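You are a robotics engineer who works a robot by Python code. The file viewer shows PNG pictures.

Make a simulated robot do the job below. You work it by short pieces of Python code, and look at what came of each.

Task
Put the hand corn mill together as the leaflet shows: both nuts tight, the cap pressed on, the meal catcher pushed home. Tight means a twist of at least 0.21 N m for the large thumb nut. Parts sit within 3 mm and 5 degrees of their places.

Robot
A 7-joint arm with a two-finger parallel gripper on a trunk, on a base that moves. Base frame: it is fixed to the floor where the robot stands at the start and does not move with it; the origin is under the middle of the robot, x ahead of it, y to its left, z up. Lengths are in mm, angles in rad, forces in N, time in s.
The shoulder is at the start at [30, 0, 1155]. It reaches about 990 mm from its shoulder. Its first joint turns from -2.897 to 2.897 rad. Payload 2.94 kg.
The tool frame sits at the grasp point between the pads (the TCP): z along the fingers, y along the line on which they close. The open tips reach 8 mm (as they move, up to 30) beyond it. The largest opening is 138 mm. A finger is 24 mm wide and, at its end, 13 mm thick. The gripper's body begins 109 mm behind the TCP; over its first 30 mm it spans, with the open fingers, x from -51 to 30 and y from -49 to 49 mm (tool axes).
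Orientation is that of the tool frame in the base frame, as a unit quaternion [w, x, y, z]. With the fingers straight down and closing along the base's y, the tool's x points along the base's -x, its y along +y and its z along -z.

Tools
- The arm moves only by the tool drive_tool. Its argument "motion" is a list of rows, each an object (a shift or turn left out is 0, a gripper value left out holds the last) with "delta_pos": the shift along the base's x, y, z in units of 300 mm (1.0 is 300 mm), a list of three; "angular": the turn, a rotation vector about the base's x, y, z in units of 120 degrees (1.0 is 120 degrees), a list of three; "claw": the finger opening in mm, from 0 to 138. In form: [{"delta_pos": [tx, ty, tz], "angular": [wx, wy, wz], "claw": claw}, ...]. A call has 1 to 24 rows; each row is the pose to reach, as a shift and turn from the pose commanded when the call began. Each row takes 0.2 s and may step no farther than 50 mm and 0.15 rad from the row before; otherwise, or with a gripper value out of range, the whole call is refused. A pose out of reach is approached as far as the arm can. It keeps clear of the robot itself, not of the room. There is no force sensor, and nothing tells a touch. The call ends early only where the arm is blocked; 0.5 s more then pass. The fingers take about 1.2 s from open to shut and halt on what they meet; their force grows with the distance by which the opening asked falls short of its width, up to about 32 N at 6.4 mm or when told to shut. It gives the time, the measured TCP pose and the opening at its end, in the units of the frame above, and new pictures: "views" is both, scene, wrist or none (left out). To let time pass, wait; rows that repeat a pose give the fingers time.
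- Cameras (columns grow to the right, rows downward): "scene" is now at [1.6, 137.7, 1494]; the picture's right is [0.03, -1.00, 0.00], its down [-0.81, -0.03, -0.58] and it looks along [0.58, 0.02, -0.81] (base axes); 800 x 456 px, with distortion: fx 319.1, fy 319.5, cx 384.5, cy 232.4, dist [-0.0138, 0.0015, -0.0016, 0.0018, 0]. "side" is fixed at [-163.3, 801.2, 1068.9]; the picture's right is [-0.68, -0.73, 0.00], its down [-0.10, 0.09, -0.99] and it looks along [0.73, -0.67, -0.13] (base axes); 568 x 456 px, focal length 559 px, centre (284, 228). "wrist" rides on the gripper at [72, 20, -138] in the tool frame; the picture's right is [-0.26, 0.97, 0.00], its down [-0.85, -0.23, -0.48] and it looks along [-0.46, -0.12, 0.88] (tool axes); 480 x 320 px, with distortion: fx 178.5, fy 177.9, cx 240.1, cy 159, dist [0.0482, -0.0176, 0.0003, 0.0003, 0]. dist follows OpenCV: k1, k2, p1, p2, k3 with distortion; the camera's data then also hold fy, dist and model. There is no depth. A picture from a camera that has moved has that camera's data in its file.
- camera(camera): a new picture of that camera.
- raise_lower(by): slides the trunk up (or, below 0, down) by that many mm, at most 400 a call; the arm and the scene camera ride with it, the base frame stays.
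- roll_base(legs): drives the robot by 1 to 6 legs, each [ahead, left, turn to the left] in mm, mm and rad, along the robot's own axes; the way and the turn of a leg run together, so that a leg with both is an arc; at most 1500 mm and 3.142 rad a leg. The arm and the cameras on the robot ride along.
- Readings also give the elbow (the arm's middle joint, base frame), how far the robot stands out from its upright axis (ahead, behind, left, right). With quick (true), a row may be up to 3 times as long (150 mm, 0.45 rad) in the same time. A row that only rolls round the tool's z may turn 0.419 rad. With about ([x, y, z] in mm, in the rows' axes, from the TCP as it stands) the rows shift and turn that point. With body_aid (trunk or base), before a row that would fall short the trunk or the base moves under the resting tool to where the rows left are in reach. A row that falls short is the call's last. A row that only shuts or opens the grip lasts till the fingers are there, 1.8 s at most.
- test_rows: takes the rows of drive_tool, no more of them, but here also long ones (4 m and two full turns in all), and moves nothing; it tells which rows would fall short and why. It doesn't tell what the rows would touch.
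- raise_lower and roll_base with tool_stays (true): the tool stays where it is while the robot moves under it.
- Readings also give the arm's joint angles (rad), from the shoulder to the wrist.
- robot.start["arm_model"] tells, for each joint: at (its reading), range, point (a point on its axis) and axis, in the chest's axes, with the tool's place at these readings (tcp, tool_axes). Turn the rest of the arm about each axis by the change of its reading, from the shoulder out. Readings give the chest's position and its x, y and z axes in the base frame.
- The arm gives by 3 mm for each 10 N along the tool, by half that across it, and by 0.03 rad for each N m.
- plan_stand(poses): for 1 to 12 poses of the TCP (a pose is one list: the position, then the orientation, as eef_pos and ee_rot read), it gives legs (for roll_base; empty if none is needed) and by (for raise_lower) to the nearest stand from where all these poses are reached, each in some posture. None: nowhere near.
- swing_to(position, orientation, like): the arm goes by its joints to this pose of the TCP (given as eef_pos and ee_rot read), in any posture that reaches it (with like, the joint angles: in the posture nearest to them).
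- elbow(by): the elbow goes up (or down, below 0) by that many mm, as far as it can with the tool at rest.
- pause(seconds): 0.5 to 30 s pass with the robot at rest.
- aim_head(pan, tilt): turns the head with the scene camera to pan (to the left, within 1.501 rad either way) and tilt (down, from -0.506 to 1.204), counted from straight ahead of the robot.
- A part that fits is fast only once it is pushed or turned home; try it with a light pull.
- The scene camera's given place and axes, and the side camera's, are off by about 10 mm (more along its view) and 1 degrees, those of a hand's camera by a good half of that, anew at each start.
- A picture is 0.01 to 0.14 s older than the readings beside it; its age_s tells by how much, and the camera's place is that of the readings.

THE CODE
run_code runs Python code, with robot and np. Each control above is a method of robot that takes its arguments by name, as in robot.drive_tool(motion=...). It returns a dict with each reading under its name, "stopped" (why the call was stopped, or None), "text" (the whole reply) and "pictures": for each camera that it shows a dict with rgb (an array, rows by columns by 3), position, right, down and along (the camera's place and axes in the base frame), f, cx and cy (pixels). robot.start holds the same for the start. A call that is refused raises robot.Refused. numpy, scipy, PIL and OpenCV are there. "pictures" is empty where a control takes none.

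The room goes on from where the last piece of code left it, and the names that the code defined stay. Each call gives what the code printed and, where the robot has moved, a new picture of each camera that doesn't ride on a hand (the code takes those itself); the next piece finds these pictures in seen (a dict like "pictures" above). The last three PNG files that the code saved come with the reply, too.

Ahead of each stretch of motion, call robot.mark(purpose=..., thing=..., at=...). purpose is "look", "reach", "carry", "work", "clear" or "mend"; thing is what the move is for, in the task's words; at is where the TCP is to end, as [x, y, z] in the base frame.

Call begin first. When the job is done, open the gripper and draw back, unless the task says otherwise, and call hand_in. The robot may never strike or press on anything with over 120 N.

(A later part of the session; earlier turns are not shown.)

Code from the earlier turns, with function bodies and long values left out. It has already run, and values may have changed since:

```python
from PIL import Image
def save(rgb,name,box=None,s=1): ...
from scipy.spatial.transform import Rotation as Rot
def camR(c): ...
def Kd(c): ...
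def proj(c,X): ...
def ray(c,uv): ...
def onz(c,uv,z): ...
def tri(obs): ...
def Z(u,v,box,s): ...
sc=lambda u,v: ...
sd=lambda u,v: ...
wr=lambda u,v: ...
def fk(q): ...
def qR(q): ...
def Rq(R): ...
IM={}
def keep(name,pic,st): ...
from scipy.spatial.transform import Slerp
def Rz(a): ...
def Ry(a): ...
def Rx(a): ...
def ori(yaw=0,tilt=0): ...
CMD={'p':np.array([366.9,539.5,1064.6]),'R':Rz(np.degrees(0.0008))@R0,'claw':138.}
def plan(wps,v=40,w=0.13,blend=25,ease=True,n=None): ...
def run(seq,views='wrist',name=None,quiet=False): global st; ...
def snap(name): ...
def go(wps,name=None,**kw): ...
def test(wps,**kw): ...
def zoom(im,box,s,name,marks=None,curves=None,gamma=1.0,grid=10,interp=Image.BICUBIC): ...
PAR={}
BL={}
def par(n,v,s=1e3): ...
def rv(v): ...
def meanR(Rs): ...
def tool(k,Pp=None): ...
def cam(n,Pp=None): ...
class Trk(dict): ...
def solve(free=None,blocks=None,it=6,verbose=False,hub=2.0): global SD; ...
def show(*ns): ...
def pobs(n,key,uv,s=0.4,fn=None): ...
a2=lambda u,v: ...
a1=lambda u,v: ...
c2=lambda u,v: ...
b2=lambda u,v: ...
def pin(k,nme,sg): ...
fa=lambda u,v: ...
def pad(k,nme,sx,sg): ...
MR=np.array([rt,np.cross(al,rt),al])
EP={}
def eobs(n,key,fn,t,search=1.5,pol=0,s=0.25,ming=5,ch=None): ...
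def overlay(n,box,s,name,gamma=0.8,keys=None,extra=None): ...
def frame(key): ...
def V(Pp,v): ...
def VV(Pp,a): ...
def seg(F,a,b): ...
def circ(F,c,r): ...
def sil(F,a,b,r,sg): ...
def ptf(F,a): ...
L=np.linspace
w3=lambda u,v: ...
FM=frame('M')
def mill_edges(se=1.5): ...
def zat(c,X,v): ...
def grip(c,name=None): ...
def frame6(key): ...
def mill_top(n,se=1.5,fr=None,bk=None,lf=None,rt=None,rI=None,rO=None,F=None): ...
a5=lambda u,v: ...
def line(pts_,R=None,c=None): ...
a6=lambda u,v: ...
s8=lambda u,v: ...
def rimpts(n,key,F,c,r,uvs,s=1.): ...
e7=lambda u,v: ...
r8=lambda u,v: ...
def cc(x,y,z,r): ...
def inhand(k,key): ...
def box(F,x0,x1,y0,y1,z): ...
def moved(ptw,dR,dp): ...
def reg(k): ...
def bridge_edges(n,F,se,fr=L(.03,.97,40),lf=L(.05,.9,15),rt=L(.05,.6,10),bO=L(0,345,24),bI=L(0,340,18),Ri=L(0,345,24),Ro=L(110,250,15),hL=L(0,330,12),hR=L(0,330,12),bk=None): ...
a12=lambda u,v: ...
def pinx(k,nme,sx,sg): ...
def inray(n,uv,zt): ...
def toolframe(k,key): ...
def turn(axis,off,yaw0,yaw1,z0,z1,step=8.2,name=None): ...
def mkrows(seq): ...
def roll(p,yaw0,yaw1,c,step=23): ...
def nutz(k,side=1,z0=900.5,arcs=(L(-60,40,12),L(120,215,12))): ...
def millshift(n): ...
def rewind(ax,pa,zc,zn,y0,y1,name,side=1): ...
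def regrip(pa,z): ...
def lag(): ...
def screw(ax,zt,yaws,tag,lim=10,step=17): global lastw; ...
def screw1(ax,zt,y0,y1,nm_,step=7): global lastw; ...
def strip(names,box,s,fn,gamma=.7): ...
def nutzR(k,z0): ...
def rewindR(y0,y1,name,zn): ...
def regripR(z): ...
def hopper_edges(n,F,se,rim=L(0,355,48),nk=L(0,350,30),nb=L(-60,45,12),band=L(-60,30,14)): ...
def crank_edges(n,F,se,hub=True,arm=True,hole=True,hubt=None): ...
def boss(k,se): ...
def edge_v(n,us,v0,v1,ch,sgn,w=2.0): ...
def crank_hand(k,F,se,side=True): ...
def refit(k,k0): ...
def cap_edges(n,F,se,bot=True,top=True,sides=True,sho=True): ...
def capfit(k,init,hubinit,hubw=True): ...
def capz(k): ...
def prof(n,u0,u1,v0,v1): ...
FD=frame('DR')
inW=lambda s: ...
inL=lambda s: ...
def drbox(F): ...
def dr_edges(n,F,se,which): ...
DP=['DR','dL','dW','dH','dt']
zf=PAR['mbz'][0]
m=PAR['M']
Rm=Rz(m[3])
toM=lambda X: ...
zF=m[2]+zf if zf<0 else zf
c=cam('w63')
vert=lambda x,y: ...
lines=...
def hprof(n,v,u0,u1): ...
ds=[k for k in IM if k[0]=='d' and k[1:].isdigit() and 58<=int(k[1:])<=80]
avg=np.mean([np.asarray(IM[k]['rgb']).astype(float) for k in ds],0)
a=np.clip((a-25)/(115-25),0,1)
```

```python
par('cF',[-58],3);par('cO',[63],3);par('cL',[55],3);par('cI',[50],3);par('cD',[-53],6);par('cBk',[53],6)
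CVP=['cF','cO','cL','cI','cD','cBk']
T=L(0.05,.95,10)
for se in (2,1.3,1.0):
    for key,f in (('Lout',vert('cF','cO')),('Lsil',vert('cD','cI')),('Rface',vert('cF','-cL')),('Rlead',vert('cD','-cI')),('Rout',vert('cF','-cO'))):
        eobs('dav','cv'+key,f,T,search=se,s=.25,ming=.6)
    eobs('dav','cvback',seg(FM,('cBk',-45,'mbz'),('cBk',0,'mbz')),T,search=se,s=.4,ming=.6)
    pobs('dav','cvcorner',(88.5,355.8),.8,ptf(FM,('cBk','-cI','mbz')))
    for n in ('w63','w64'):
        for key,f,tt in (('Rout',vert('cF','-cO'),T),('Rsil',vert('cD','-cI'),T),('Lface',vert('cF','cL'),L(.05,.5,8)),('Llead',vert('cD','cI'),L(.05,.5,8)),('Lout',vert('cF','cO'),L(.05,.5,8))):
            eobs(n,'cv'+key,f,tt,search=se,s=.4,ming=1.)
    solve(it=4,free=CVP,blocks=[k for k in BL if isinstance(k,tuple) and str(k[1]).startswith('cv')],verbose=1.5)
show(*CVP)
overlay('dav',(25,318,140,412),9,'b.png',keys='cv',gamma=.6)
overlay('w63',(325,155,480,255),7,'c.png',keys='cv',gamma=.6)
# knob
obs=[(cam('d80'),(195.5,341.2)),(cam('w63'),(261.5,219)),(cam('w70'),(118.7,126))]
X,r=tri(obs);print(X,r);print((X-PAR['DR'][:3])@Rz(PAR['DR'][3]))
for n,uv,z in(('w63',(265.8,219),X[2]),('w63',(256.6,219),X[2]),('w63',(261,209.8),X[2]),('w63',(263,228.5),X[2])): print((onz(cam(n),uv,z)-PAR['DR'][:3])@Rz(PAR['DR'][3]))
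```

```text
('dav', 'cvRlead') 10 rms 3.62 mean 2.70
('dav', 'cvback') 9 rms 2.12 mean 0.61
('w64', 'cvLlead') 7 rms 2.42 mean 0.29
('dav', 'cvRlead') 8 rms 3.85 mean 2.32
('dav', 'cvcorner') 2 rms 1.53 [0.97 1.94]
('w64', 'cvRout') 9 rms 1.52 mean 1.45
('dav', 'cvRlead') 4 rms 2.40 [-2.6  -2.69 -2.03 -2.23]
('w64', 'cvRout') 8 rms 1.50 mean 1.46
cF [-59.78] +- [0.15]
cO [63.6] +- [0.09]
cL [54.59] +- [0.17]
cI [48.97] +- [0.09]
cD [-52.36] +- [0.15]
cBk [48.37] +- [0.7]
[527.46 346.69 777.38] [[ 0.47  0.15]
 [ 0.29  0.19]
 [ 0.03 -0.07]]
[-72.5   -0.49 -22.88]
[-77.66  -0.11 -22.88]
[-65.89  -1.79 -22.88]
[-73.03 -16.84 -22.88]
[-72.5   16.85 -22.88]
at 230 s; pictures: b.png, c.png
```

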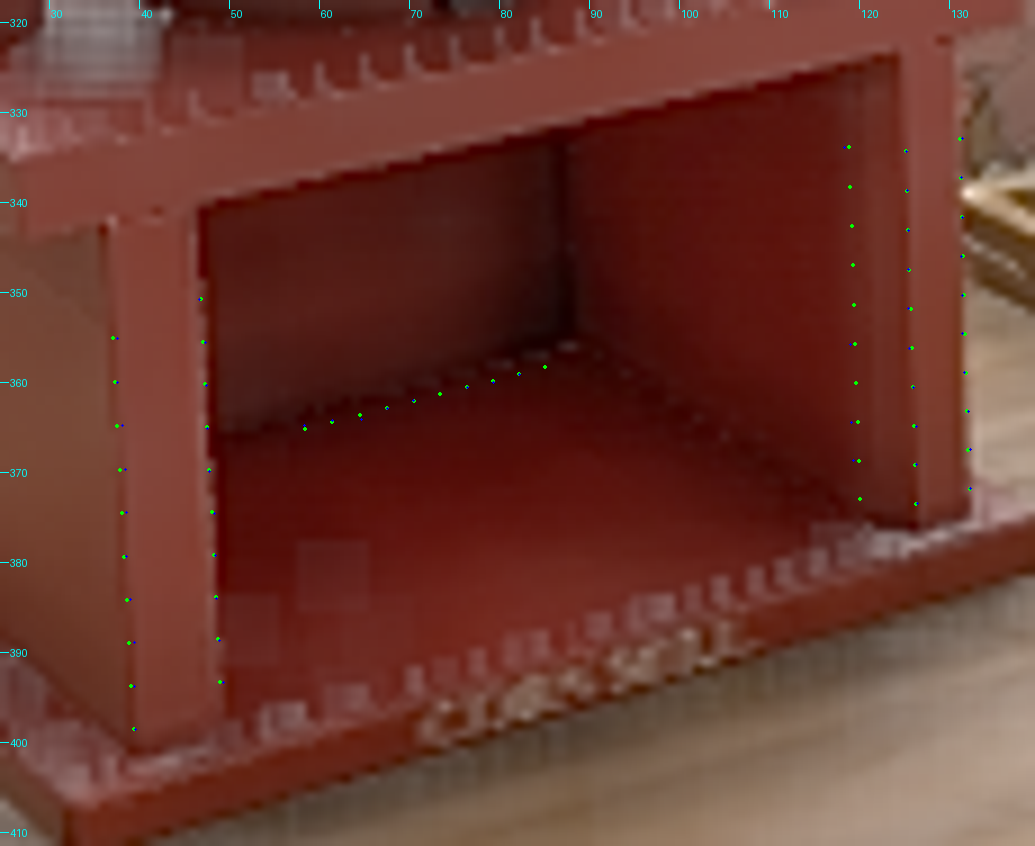

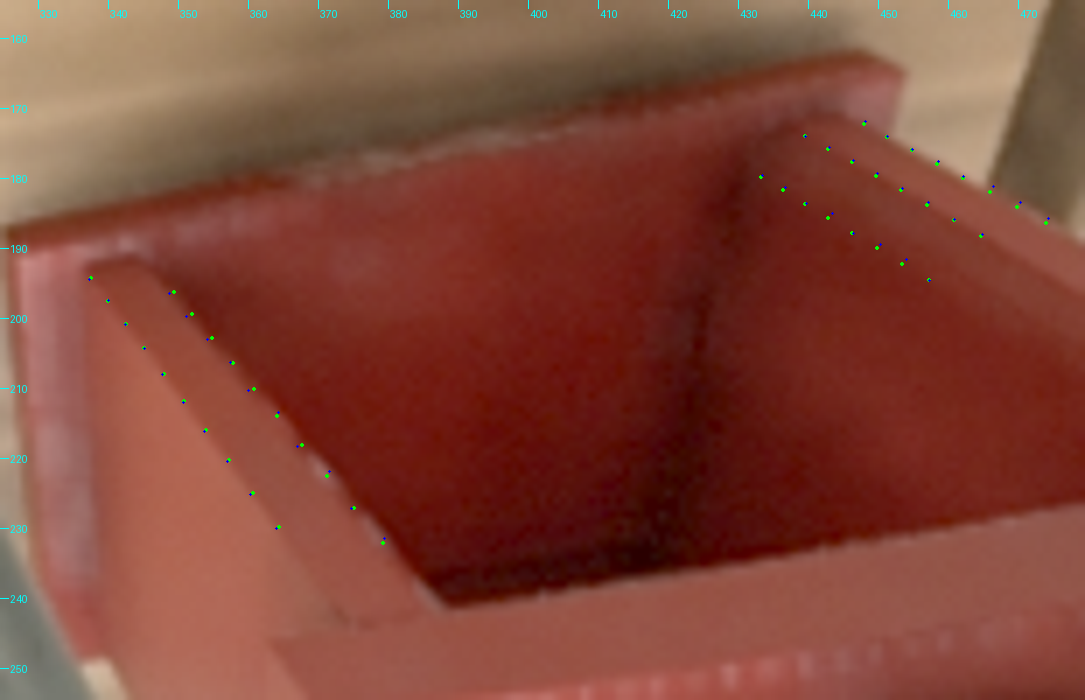

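```python
def boxpts(lo,hi,d=8):
    g=[np.linspace(a,b,max(2,int(abs(b-a)/d)+2)) for a,b in zip(lo,hi)]
    G=np.stack(np.meshgrid(*g,indexing='ij'),-1);m=np.zeros(G.shape[:3],bool);m[[0,-1]]=m[:,[0,-1]]=True;m[:,:,[0,-1]]=True
    return G[m]
def handpts(c):
    ext=np.interp(c,[0,8,30,60,96,125,138],[27,27.5,29,29,23,14,7.7]);o={}
    o['body']=boxpts((-51,-49,-178),(30,49,-109))
    o['cam']=np.r_[boxpts((52,0,-162),(95,40,-122)),boxpts((30,5,-180),(85,35,-140))]
    t=L(0,2*np.pi,24);o['wrist']=np.array([[45*np.cos(a),45*np.sin(a),z] for a in t for z in L(-340,-178,14)])
    f=[]
    for s in(1,-1):
        f+=[boxpts((-12,s*c/2,ext-26),(12,s*(c/2+13),ext),6),boxpts((-15,s*c/2,ext-85),(15,s*(c/2+23),ext-26),6)]
    o['fing']=np.concatenate(f);return o
def sdbox(P,lo,hi):
    q=np.maximum(np.array(lo)-P,P-np.array(hi));return np.linalg.norm(np.maximum(q,0),axis=1)+np.minimum(q.max(1),0)
def sdcyl(P,c,r,z0,z1):
    q=np.c_[np.hypot(P[:,0]-c[0],P[:,1]-c[1])-r,np.maximum(z0-P[:,2],P[:,2]-z1)];return np.linalg.norm(np.maximum(q,0),axis=1)+np.minimum(q.max(1),0)
def obst(P):
    Q=toM(P);Q[:,2]=P[:,2];o={}
    o['top']=sdbox(Q,(-60,-75,830.7),(60,75,840.7));o['base']=sdbox(Q,(-65,-75,742),(65,75,749.5))
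    o['wall']=np.minimum(sdbox(Q,(-60,49.5,749),(60,64,831)),sdbox(Q,(-60,-64,749),(60,-49.5,831)))
    o['bridge']=sdbox(Q,(-29,-78,841),(29,78,896))
    o['hopper']=np.min([sdcyl(Q,(0,0),r,z0,z1) for r,z0,z1 in((62.5,940,956),(56,932,940),(49,924,932),(42,916,924),(36,900,916))],0)
    o['crank']=np.min([sdbox(Q,(-8,-112,958),(8,0,973)),sdcyl(Q,(0,-101),14.5,965,1016),sdcyl(Q,(0,-1),13,965,1004)],0)
    o['holder']=sdcyl(P,(614.7,345.7),16,747,772);o['tray']=sdbox(P,(395,-60,742),(666,386,755))
    return o
def clear(seq,held=None,skip=(),lim=14):
    best={}
    seq=[(CMD['p'],CMD['R'],CMD['claw'])]+list(seq) if False else list(seq)
    for i in range(len(seq)):
        for f in((.5,1) if i else (1,)):
            a,b=seq[max(i-1,0)],seq[i];p=a[0]*(1-f)+b[0]*f;R=Slerp([0,1],Rot.from_matrix([a[1],b[1]]))(f).as_matrix();c=a[2]*(1-f)+b[2]*f
            H=handpts(96 if held is not None else c)
            if held is not None: H['held']=held
            for hn,X in H.items():
                for on,d in obst(p+X@R.T).items():
                    if d.min()<best.get((hn,on),(1e9,))[0]: best[(hn,on)]=(round(d.min(),1),i)
    print({k:v for k,v in best.items() if v[0]<lim and k not in skip})
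yd=PAR['DR'][3];Rg=ori(yd,15)
Dp=lambda x,z,y=0:np.r_[FD(PAR,np.array([[x,y,0.]]))[0][:2],z]
pg=Dp(-39.5,795.5);pre=Dp(-10,832);print(pg,pre)
wps=[((589.6,516.5,1072),None,45),((520,400,1070),ori(-93,5),100),(Dp(20,930),Rg,112),(pre,Rg,112)]
seq=plan(wps,blend=25,v=42);clear(seq,lim=25)
clear([(pre,Rg,112),((pre+pg)/2,Rg,112),(pg,Rg,112),(pg,Rg,96)],lim=25)
test(wps+[(pg,Rg,112)],v=45)
```

```text
[524.19 313.85 795.5 ] [520.82 284.54 832.  ]
{('cam', 'crank'): (np.float64(1.4), 12), ('fing', 'crank'): (np.float64(11.2), 0)}
{('body', 'crank'): (np.float64(19.2), 2), ('cam', 'bridge'): (np.float64(1.8), 2), ('cam', 'hopper'): (np.float64(16.7), 3), ('cam', 'crank'): (np.float64(1.4), 0), ('wrist', 'crank'): (np.float64(13.1), 3), ('fing', 'holder'): (np.float64(23.3), 2), ('fing', 'tray'): (np.float64(15.2), 3)}
every row is in reach
at 230 s; pictures: scene, side
```

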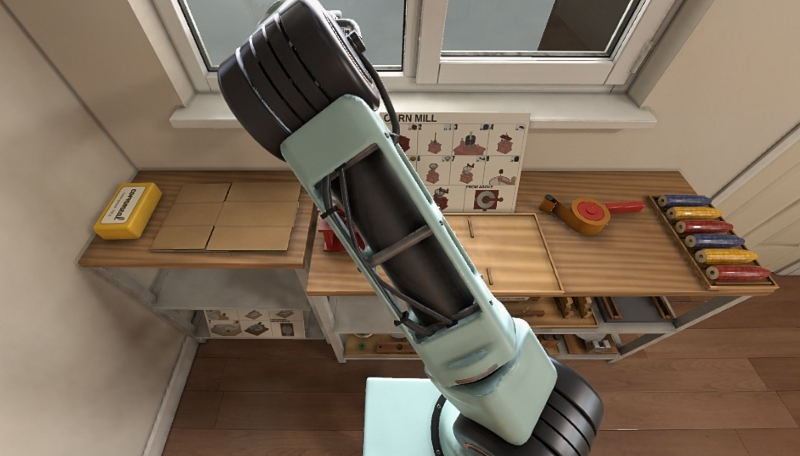

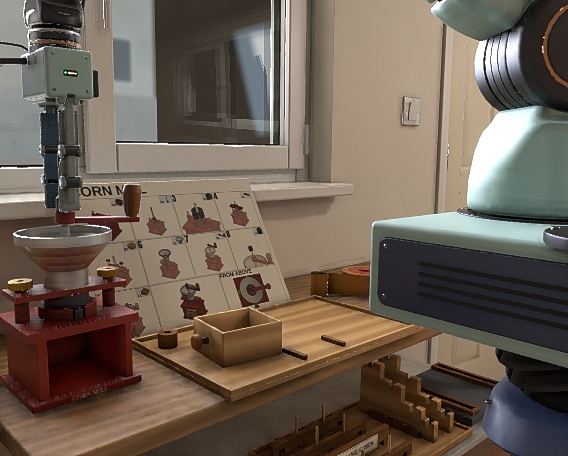

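```python
def wire(lo,hi):
    o=[]
    for ax in range(3):
        i,j=[a for a in range(3) if a!=ax]
        for a in(lo[i],hi[i]):
            for b in(lo[j],hi[j]):
                P=np.zeros((2,3));P[:,i]=a;P[:,j]=b;P[:,ax]=(lo[ax],hi[ax]);o.append(P)
    return o
cw=[np.array([72,20,-138.])+w@MR for w in wire((-14,-14,-27),(14,14,2))]
for k,bx,f in(('63',(190,165,290,280),'a.png'),('71',(120,175,230,270),'b.png'),('69',(5,15,115,125),'c.png')):
    p,R=tool(k)
    overlay('d'+k,bx,9,f,keys='zz',gamma=.6,extra=[p+w@R.T for w in cw+wire((-51,-49,-165),(30,49,-109))])
```

```text
at 230 s; pictures: a.png, b.png, c.png
```

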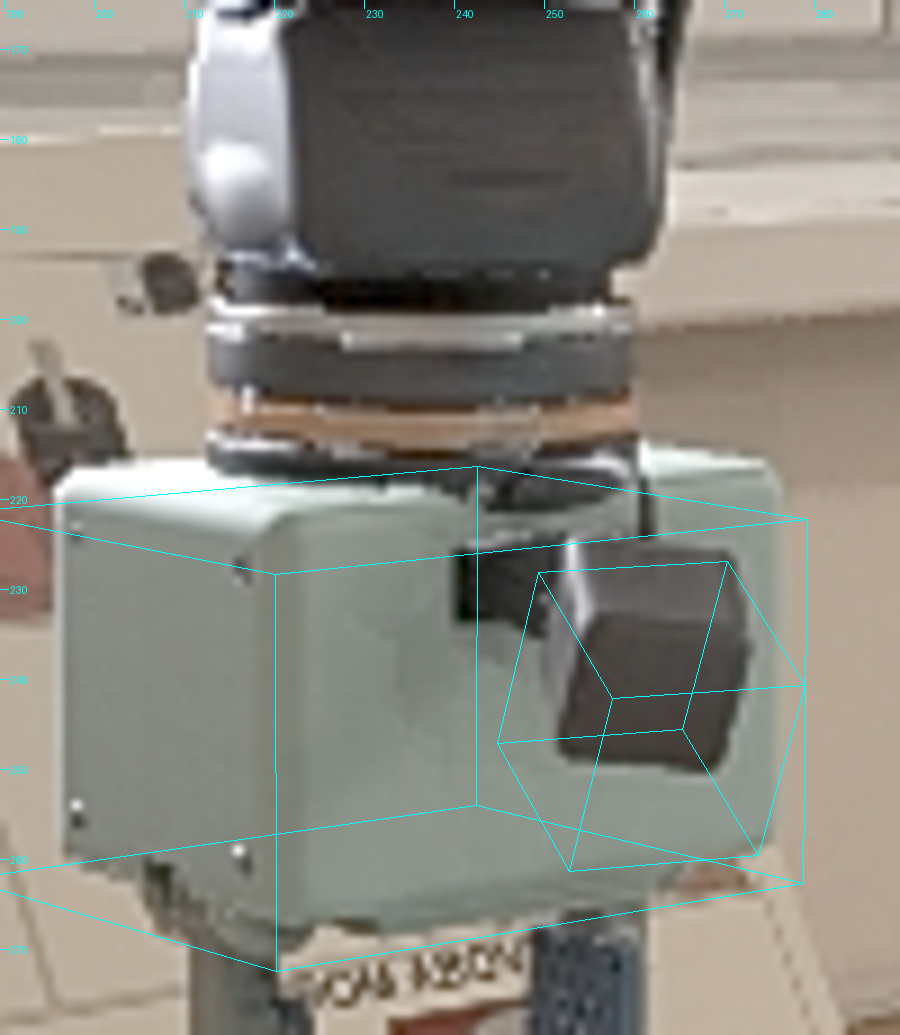

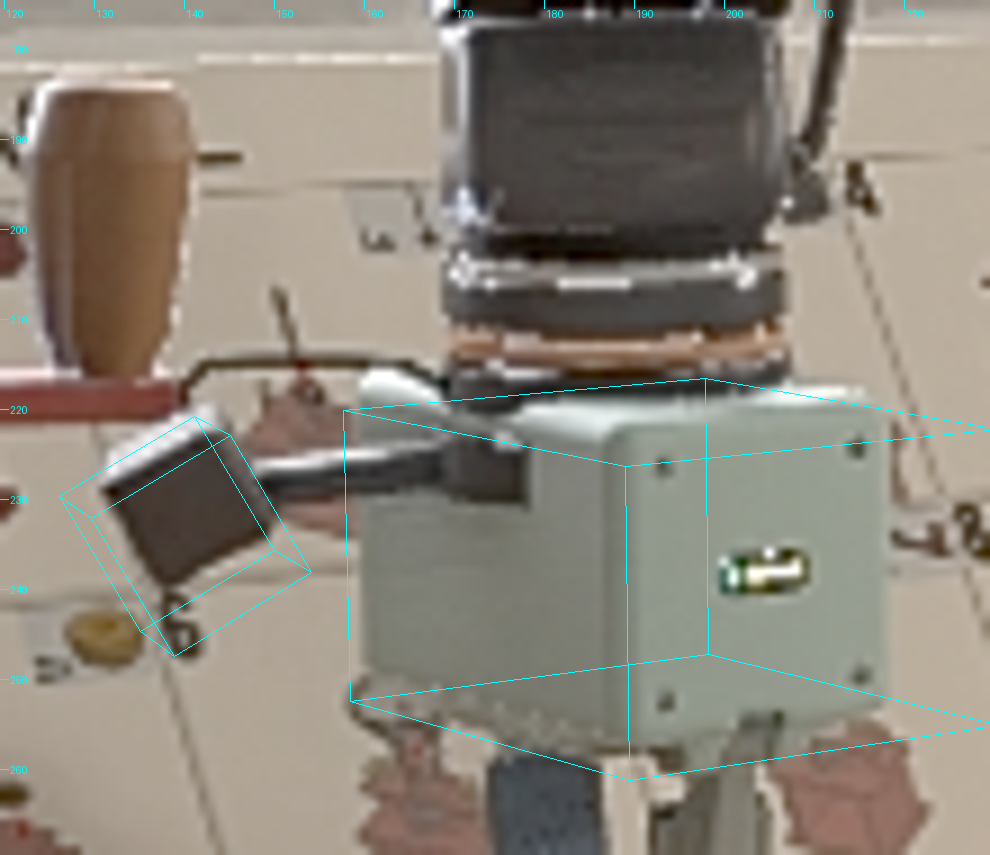

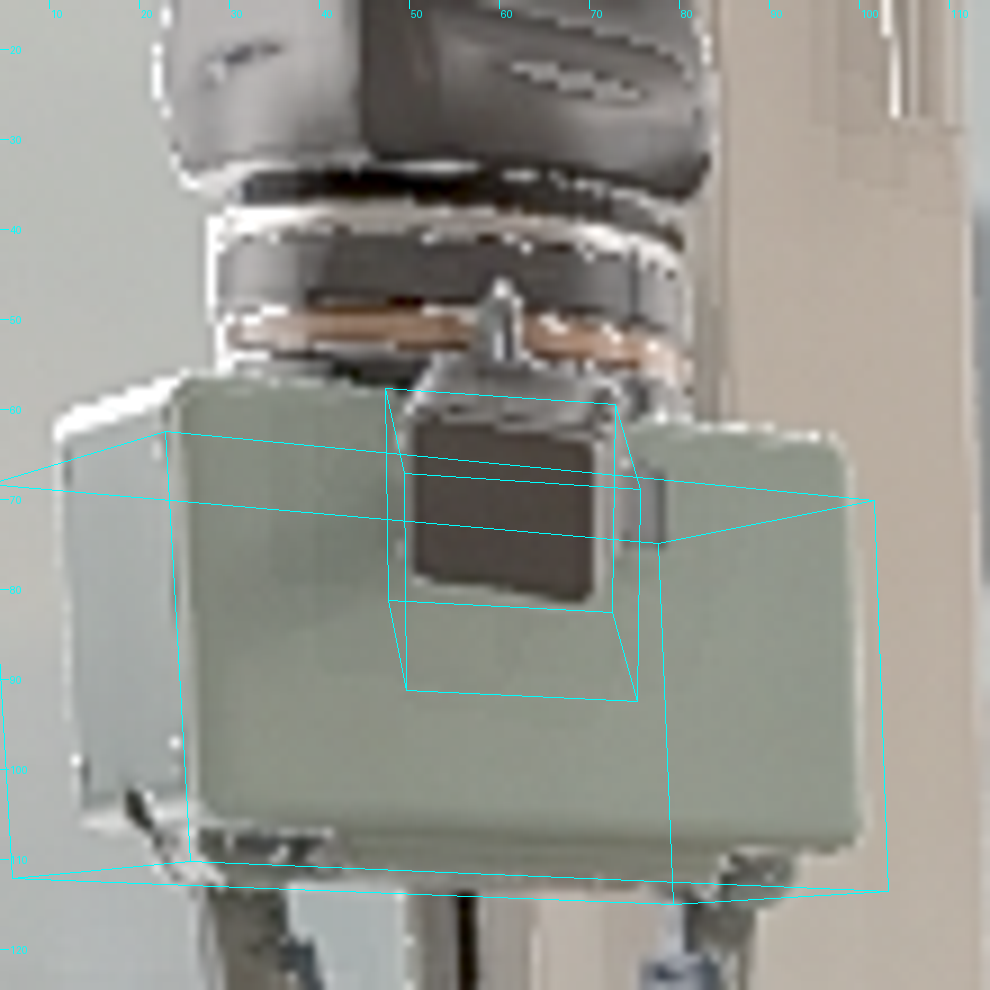

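```python
def handpts(c):
    ext=np.interp(c,[0,8,30,60,96,125,138],[27,27.5,29,29,23,14,7.7]);o={}
    o['body']=boxpts((-51,-49,-175),(30,49,-109))
    o['cam']=np.r_[np.array([72,20,-138.])+boxpts((-13,-13,-31),(13,13,-3),5)@MR,np.linspace((80,22,-177),(25,7,-177),12),np.linspace((70,20,-150),(30,8,-155),8)]
    t=L(0,2*np.pi,24);o['wrist']=np.array([[42*np.cos(a),42*np.sin(a),z] for a in t for z in L(-340,-178,14)])
    f=[]
    for s in(1,-1):
        f+=[boxpts((-12,s*c/2,ext-26),(12,s*(c/2+13),ext),6),boxpts((-15,s*c/2,ext-85),(15,s*(c/2+23),ext-26),6)]
    o['fing']=np.concatenate(f);return o
_ob=obst
def obst(P):
    o=_ob(P);Q=toM(P);Q[:,2]=P[:,2]
    o['bridge']=np.min([sdbox(Q,(-29,-78,841),(29,78,881)),sdcyl(Q,(0,60),15.5,881,896),sdcyl(Q,(0,-60),15.5,881,896)],0);return o
pg=Dp(-38.5,795.5);pre=Dp(0,832)
wps=[((589.6,516.5,1072),None,45),((520,400,1070),ori(-93,5),100),(Dp(20,930),Rg,112),(pre,Rg,112)]
seq=plan(wps,blend=25,v=42);clear(seq,lim=30)
clear([(pre,Rg,112),(Dp(-20,806),Rg,112),(pg,Rg,112),(pg,Rg,96)],lim=30)
# held catcher points in the tool frame
Dl=np.r_[boxpts((-53.3,-47.9,-53.7),(53.3,47.9,0),8),boxpts((-78,-14,-37),(-53,14,-9),7)]
held=(FD(PAR,Dl)-pg)@Rg
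ym=PAR['M'][3];Rm_=ori(ym,15)
Mp=lambda x,z,y=0:np.r_[FM(PAR,np.array([[x,y,0.]]))[0][:2],z]
zin=795.5+(749.5-746.8)+5
sv=dict(CMD);CMD.update(p=pg,R=Rg,claw=0)
cw_=[(pg+[-4,-2,24],None,None),((455,335,825),ori(-75,15),None),((412,420,825),ori(-30,15),None),(Mp(-185,zin+6),Rm_,None),(Mp(-165,zin),Rm_,None)]
seq2=plan(cw_,blend=20,v=35);clear(seq2,held=held,lim=30)
clear([(Mp(x,zin),Rm_,96) for x in L(-165,-80,6)]+[(Mp(-80,zin-5),Rm_,96)],held=held,lim=30)
clear([(Mp(-80,zin-5),Rm_,112)],lim=30)
CMD.update(sv)
for s_ in seq2: print(s_[0].round(0),end='; ')
test(wps+[(pg,Rg,112)]+cw_[1:]+[(Mp(-80,zin),Rm_,None)],v=200,w=.9,blend=1,ease=False)
```

```text
{('cam', 'crank'): (np.float64(8.1), 12), ('fing', 'crank'): (np.float64(11.1), 0)}
{('body', 'crank'): (np.float64(21.8), 2), ('cam', 'bridge'): (np.float64(22.7), 3), ('cam', 'hopper'): (np.float64(20.3), 3), ('cam', 'crank'): (np.float64(8.1), 0), ('wrist', 'crank'): (np.float64(16.6), 2), ('fing', 'holder'): (np.float64(24.1), 2), ('fing', 'tray'): (np.float64(15.2), 3)}
{('body', 'crank'): (np.float64(22.4), 0), ('cam', 'hopper'): (np.float64(14.6), 0), ('cam', 'crank'): (np.float64(13.5), 0), ('wrist', 'crank'): (np.float64(24.2), 0), ('held', 'top'): (np.float64(17.0), 10), ('held', 'base'): (np.float64(9.5), 15), ('held', 'wall'): (np.float64(13.3), 15), ('held', 'tray'): (np.float64(8.3), 0)}
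{('body', 'hopper'): (np.float64(2.3), 6), ('fing', 'top'): (np.float64(11.5), 5), ('fing', 'base'): (np.float64(27.9), 6), ('fing', 'wall'): (np.float64(2.5), 6), ('held', 'top'): (np.float64(22.7), 1), ('held', 'base'): (np.float64(-0.2), 6), ('held', 'wall'): (np.float64(1.6), 6)}
{('body', 'hopper'): (np.float64(3.1), 0), ('fing', 'top'): (np.float64(12.7), 0), ('fing', 'wall'): (np.float64(3.7), 0)}
[519. 312. 812.]; [501. 318. 821.]; [480. 326. 823.]; [459. 334. 825.]; [449. 347. 825.]; [442. 360. 825.]; [435. 374. 825.]; [429. 387. 825.]; [422. 401. 825.]; [415. 414. 825.]; [411. 432. 823.]; [409. 453. 819.]; [407. 474. 816.]; [406. 495. 812.]; [412. 512. 807.]; [424. 512. 803.]; every row is in reach
at 230 s; pictures: scene, side
```

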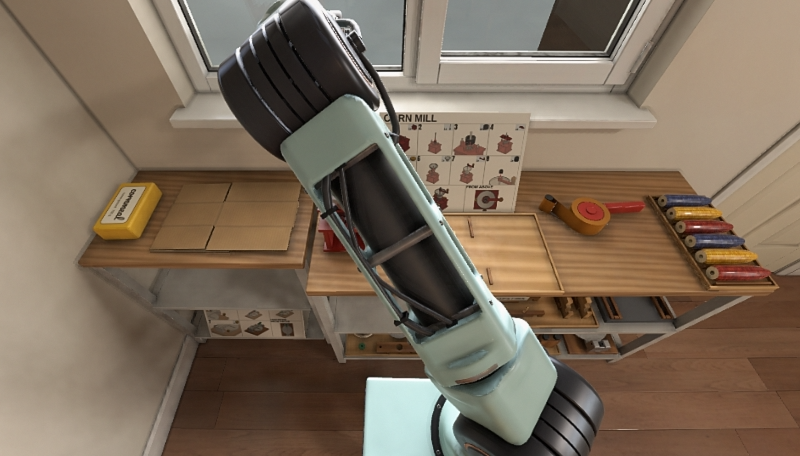

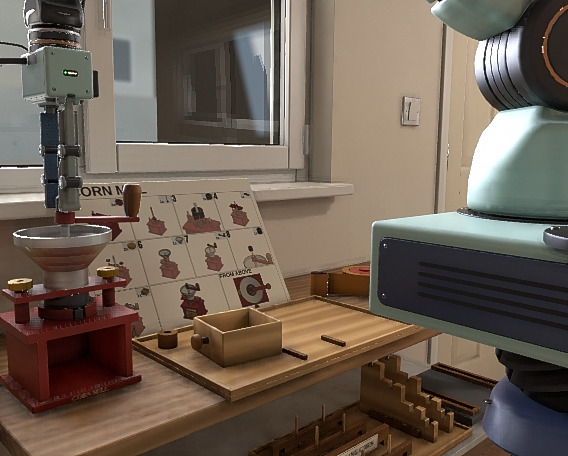

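```python
pre=Dp(14,830)
wps=[((589.6,516.5,1072),None,45),((515,395,1070),ori(-93,5),100),(Dp(35,935),Rg,112),(pre,Rg,112)]
seq=plan(wps,blend=25,v=42);clear(seq,lim=30);clear([(pre,Rg,112),(Dp(-8,806),Rg,112),(pg,Rg,112)],lim=30)
robot.mark(purpose='reach',thing='meal catcher',at=[float(x) for x in pg])
run(seq,name='81');reg('81')
zoom('w81',(0,0,480,320),2,'a.png',grid=40,gamma=.8)
zoom('d81',(0,150,320,420),3,'b.png',gamma=.8,grid=20)
zoom('d81',(40,175,145,230),10,'c.png',gamma=.7)
```

```text
{('cam', 'crank'): (np.float64(19.4), 13), ('fing', 'crank'): (np.float64(10.3), 0)}
{('body', 'crank'): (np.float64(21.8), 2), ('cam', 'bridge'): (np.float64(22.7), 2), ('cam', 'hopper'): (np.float64(20.3), 2), ('cam', 'crank'): (np.float64(15.3), 1), ('wrist', 'crank'): (np.float64(16.6), 2), ('fing', 'holder'): (np.float64(24.1), 2), ('fing', 'tray'): (np.float64(20.0), 2)}
t 233.3 cmd [518.09 260.7  830.  ] err [-0.39  2.    0.1 ] rot(mrad) [-3.6   2.93 -5.89] grip 111.5 q [-0.7, 0.946, -0.721, 1.874, 0.553, 0.628, 1.41] chestz 1155.6 stopped None
at 233 s; pictures: scene, side, a.png, b.png, c.png
```

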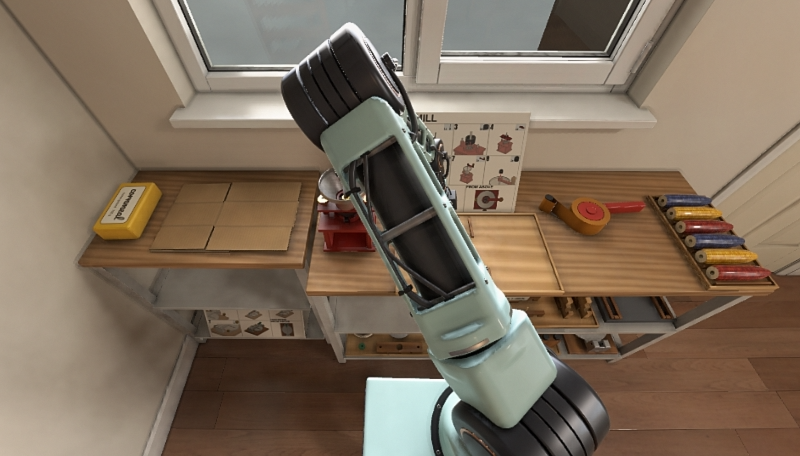

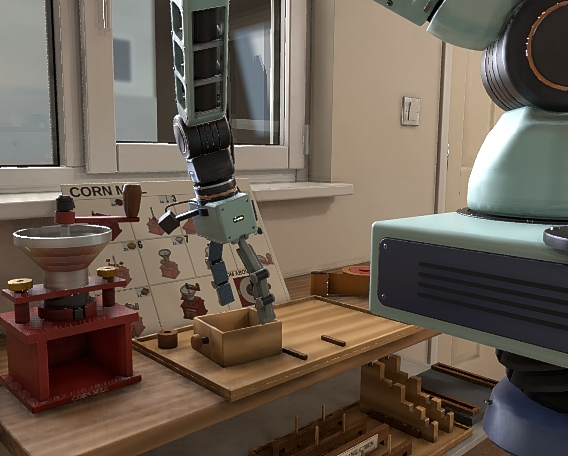

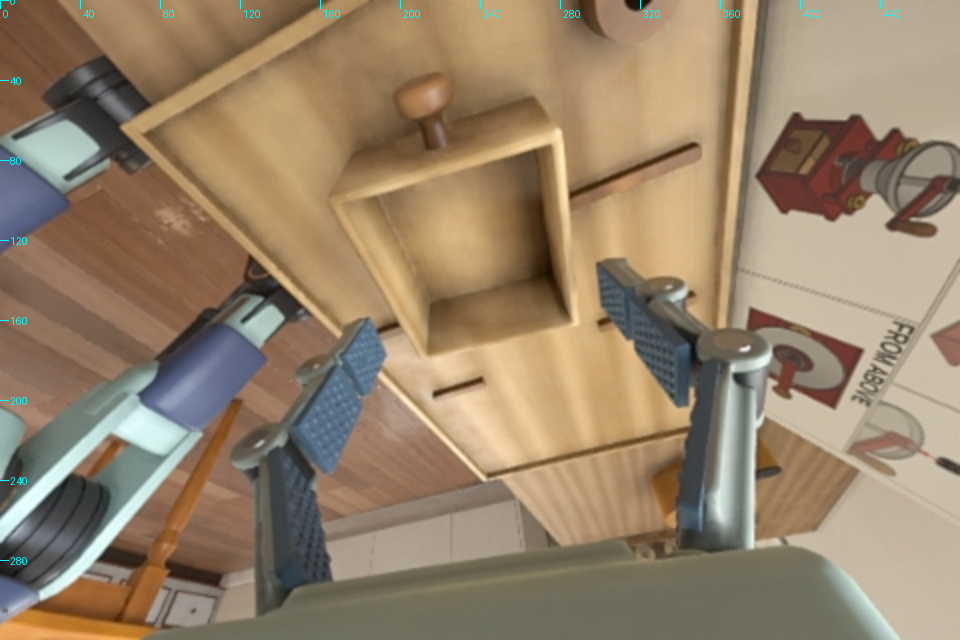

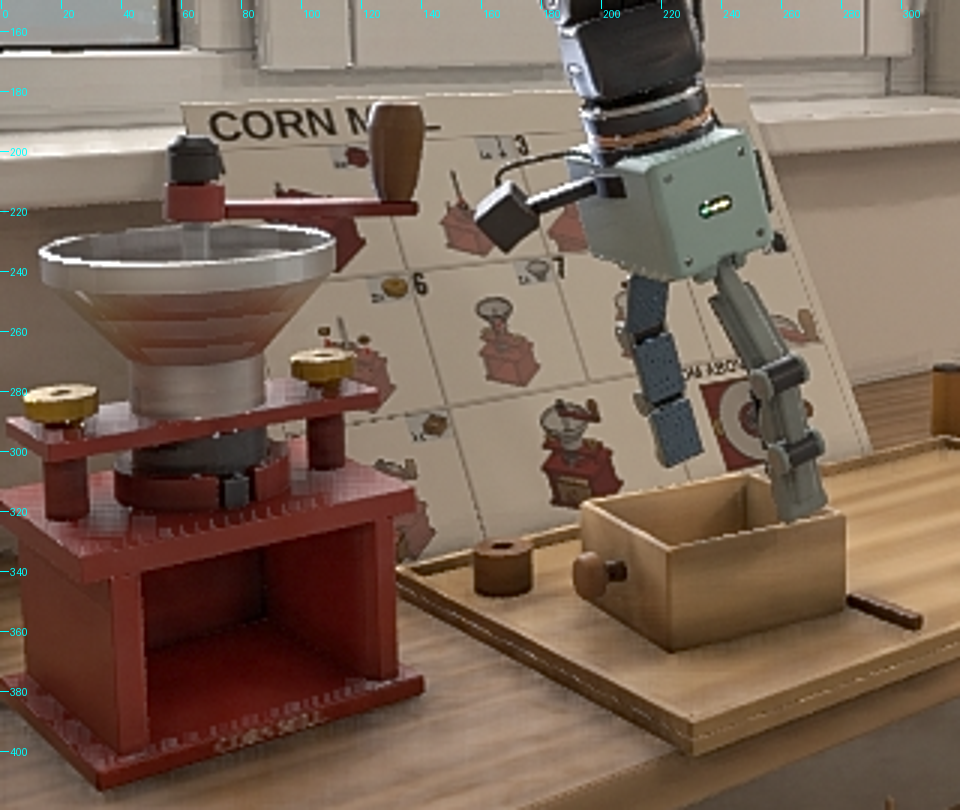

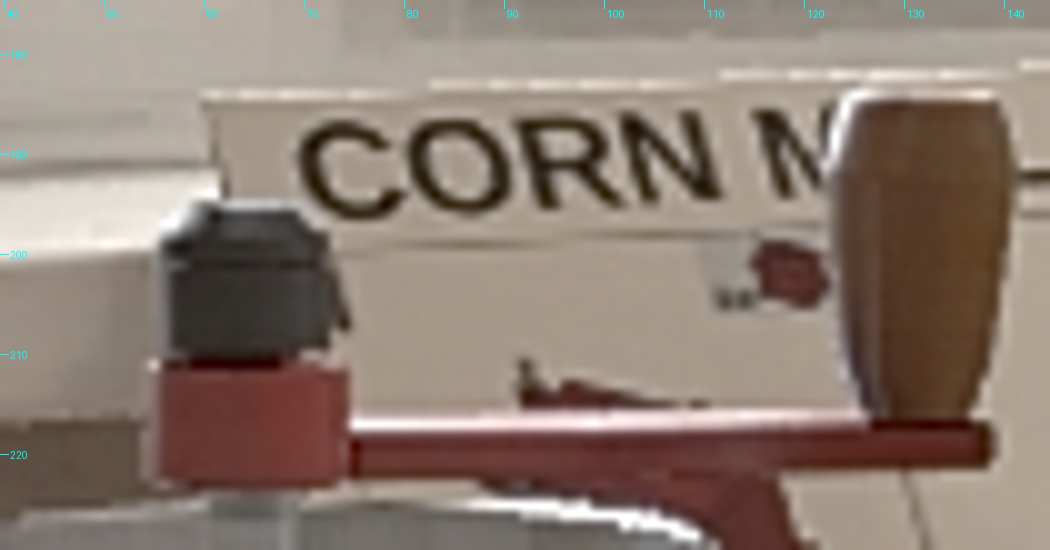

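```python
for se in (2,1.2):
    dr_edges('w81',FD,se,['Fo','Fi','Lo','Li','Ro','Ri','Bo','Bi','FR'])
    solve(it=4,free=['T81'])
show('T81');p,R=tool('81');print(p,CMD['p'],(p-PAR['DR'][:3])@Rz(yd),Rot.from_matrix(R@Rg.T).as_rotvec()*1000)
overlay('w81',(150,25,310,190),6,'a.png',keys='dr',gamma=.9)
```

```text
T81 [ 0.21  0.81 -0.35  0.66  0.52  0.42] +- [0.1  0.1  0.19 1.18 1.27 1.12]
[518.03 263.17 829.04] [518.09 260.7  830.  ] [11.55 -0.34 28.78] [-1.93  2.51 -5.16]
at 233 s; pictures: a.png
```

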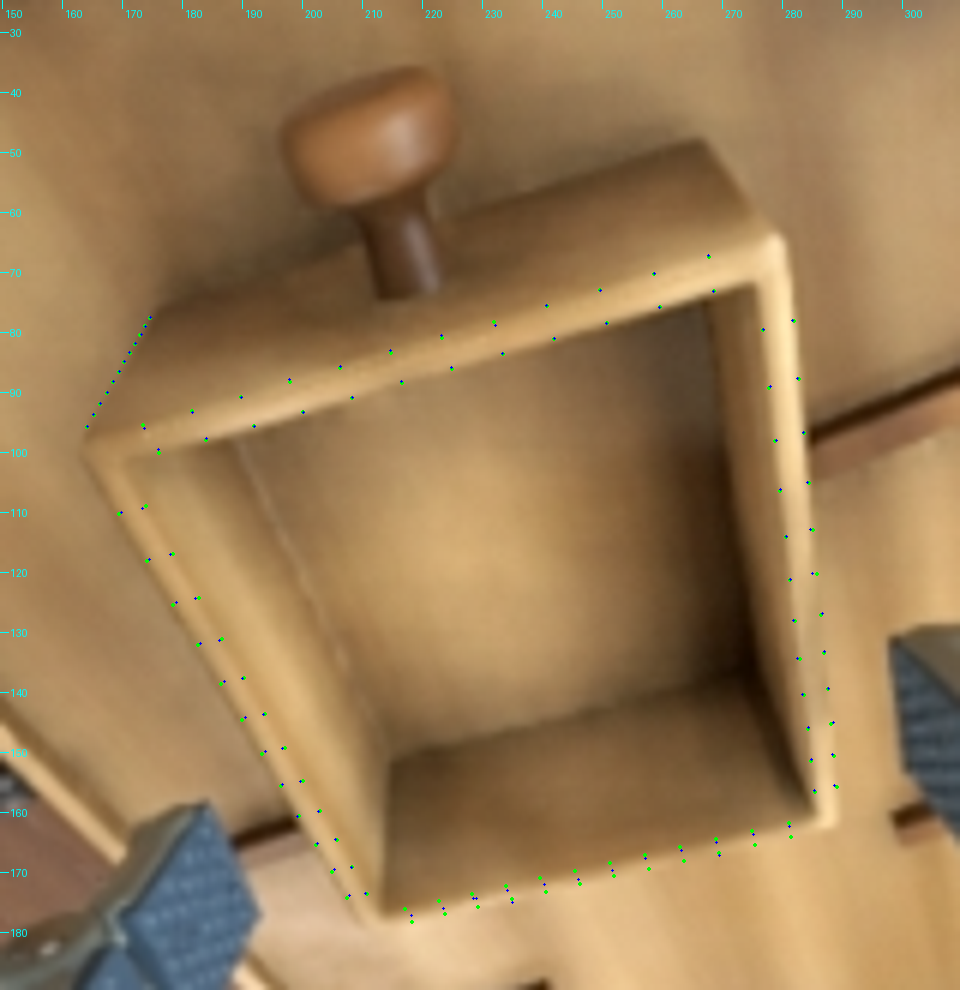

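```python
Rg2=rv([0,0,4.])@Rg
pg2=Dp(-37.5,796)
seq=plan([(Dp(-6,806),Rg2,112),(pg2,Rg2,112)],v=22,blend=10)+[(pg2,Rg2,0)]
run(seq,name='82');reg('82')
zoom('w82',(120,40,360,240),4,'a.png',grid=20,gamma=.8)
zoom('d82',(100,170,300,390),5,'b.png',gamma=.8,grid=20)
```

```text
t 235.5 cmd [523.96 311.86 796.  ] err [ 0.04  0.44 -0.2 ] rot(mrad) [-3.75  3.86 -2.98] grip 97.2 q [-0.759, 1.035, -0.679, 1.805, 0.586, 0.63, 1.501] chestz 1155.6 stopped None
at 236 s; pictures: scene, side, a.png, b.png
```

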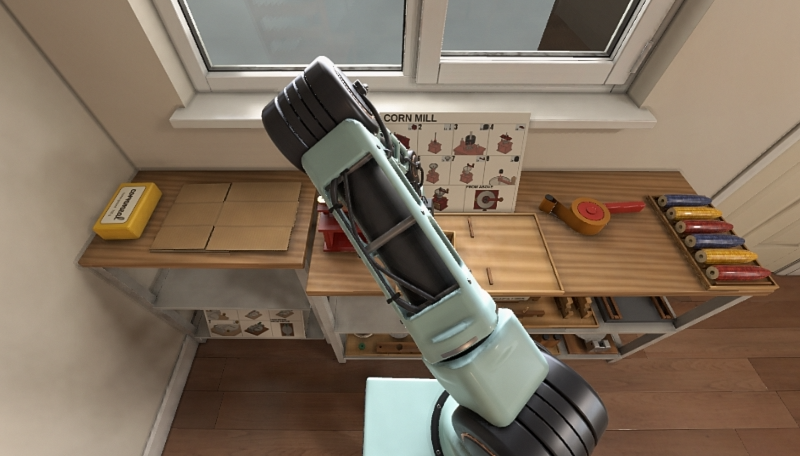

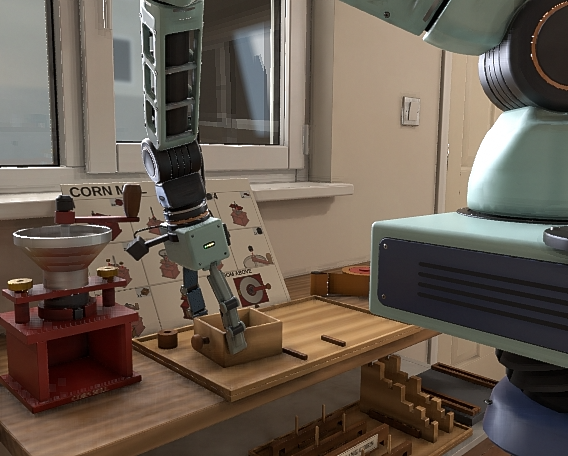

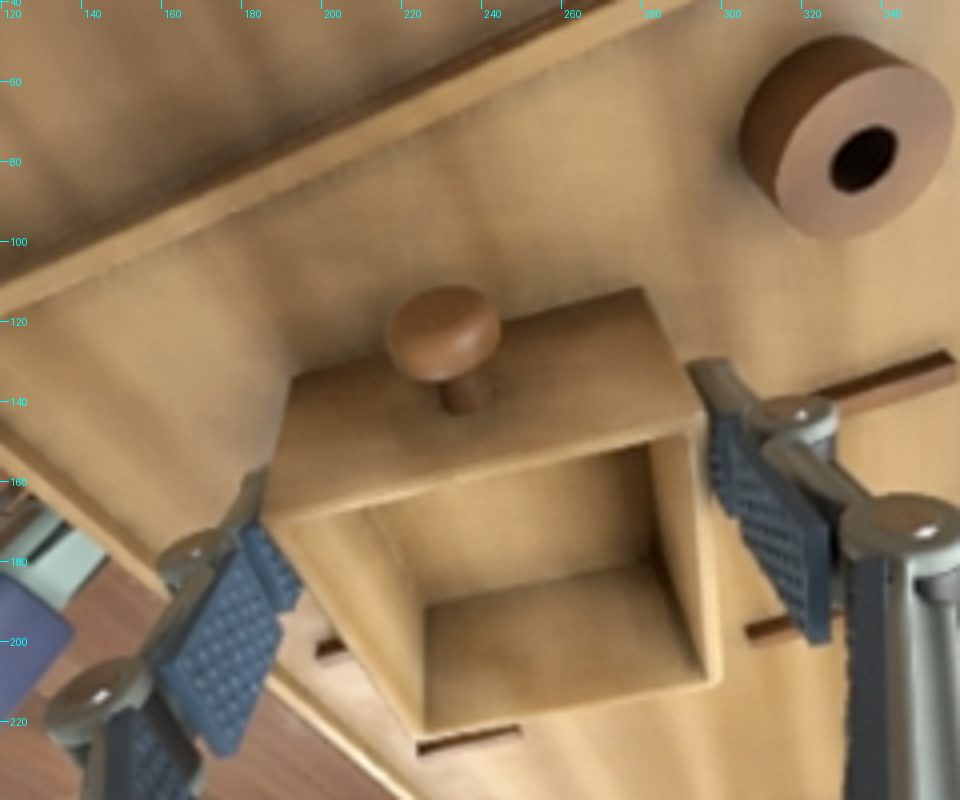

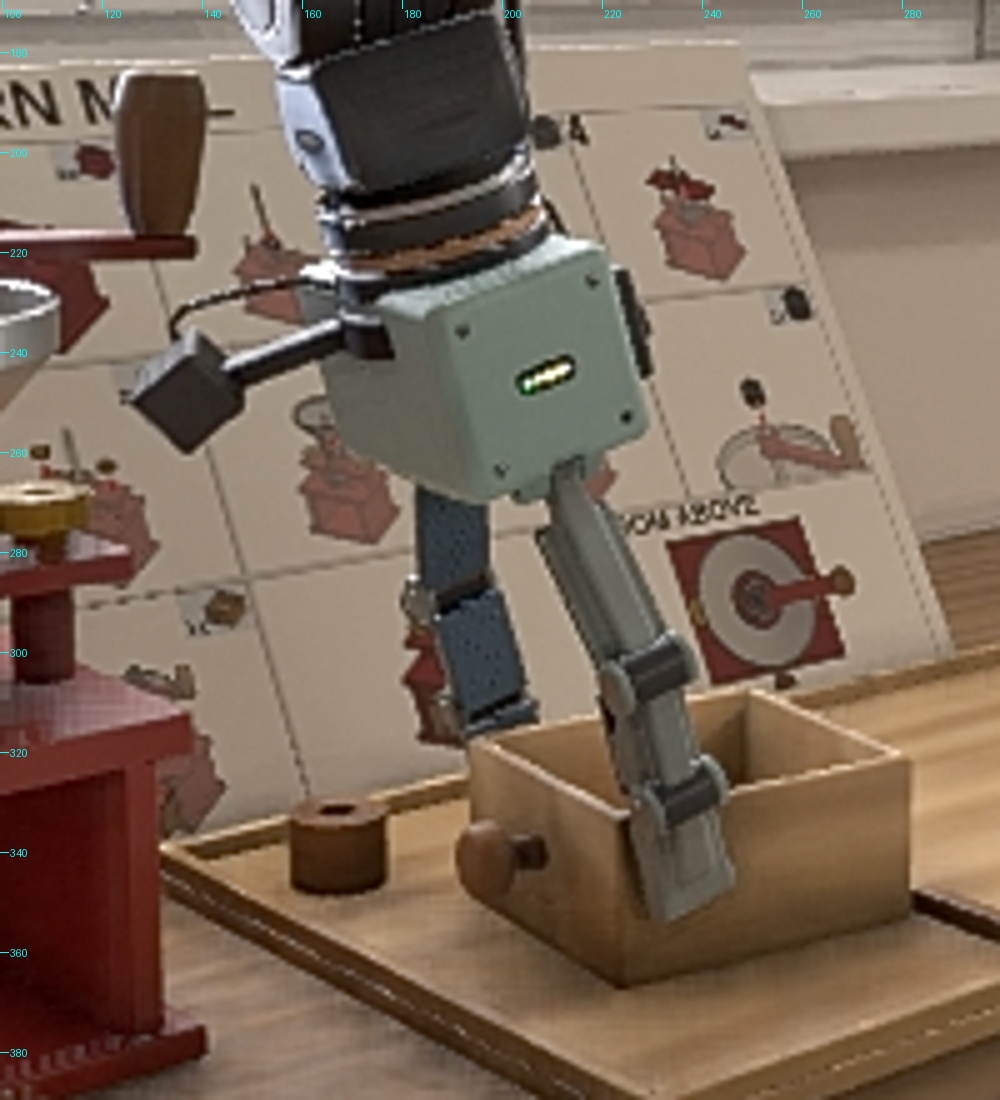

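```python
p0=CMD['p'].copy()
zin=796+(749.5-746.8)+5
Rm2=rv([0,0,2.])@ori(ym,15)
robot.mark(purpose='carry',thing='meal catcher',at=[float(x) for x in Mp(-85,zin-5)])
cw_=[(p0+[0,0,14],None,None),(p0+[-20,-5,26],None,None),((455,335,826),ori(-75,15),None),((412,420,826),ori(-30,15),None),(Mp(-183,zin+8),Rm2,None),(Mp(-163,zin),Rm2,None)]
seq=plan(cw_,blend=12,v=35)
held=(FD(PAR,Dl)-p0)@CMD['R']
clear(seq,held=held,lim=25)
for s_ in seq: print(s_[0].round(0),end='; ')
run(seq,name='83');reg('83')
zoom('w83',(120,40,360,280),4,'a.png',grid=20,gamma=.7)
zoom('d83',(0,280,220,440),5,'b.png',gamma=.7,grid=20)
```

```text
{('body', 'crank'): (np.float64(24.7), 0), ('cam', 'hopper'): (np.float64(17.0), 0), ('cam', 'crank'): (np.float64(14.5), 0), ('held', 'top'): (np.float64(17.8), 11), ('held', 'base'): (np.float64(8.6), 15), ('held', 'wall'): (np.float64(12.2), 15), ('held', 'tray'): (np.float64(8.6), 0)}
[518. 310. 813.]; [495. 312. 823.]; [479. 321. 824.]; [462. 331. 825.]; [451. 343. 826.]; [444. 357. 826.]; [437. 371. 826.]; [430. 385. 826.]; [423. 399. 826.]; [416. 413. 826.]; [411. 430. 824.]; [410. 452. 821.]; [409. 474. 818.]; [407. 495. 814.]; [414. 512. 809.]; [426. 512. 804.]; t 239.2 cmd [426.27 512.39 803.7 ] err [-0.37 -0.19 -0.9 ] rot(mrad) [1.35 0.94 0.36] grip 97.2 q [-0.922, 0.756, -0.255, 2.173, 0.056, 0.031, 0.674] chestz 1155.6 stopped None
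at 239 s; pictures: scene, side, a.png, b.png
```

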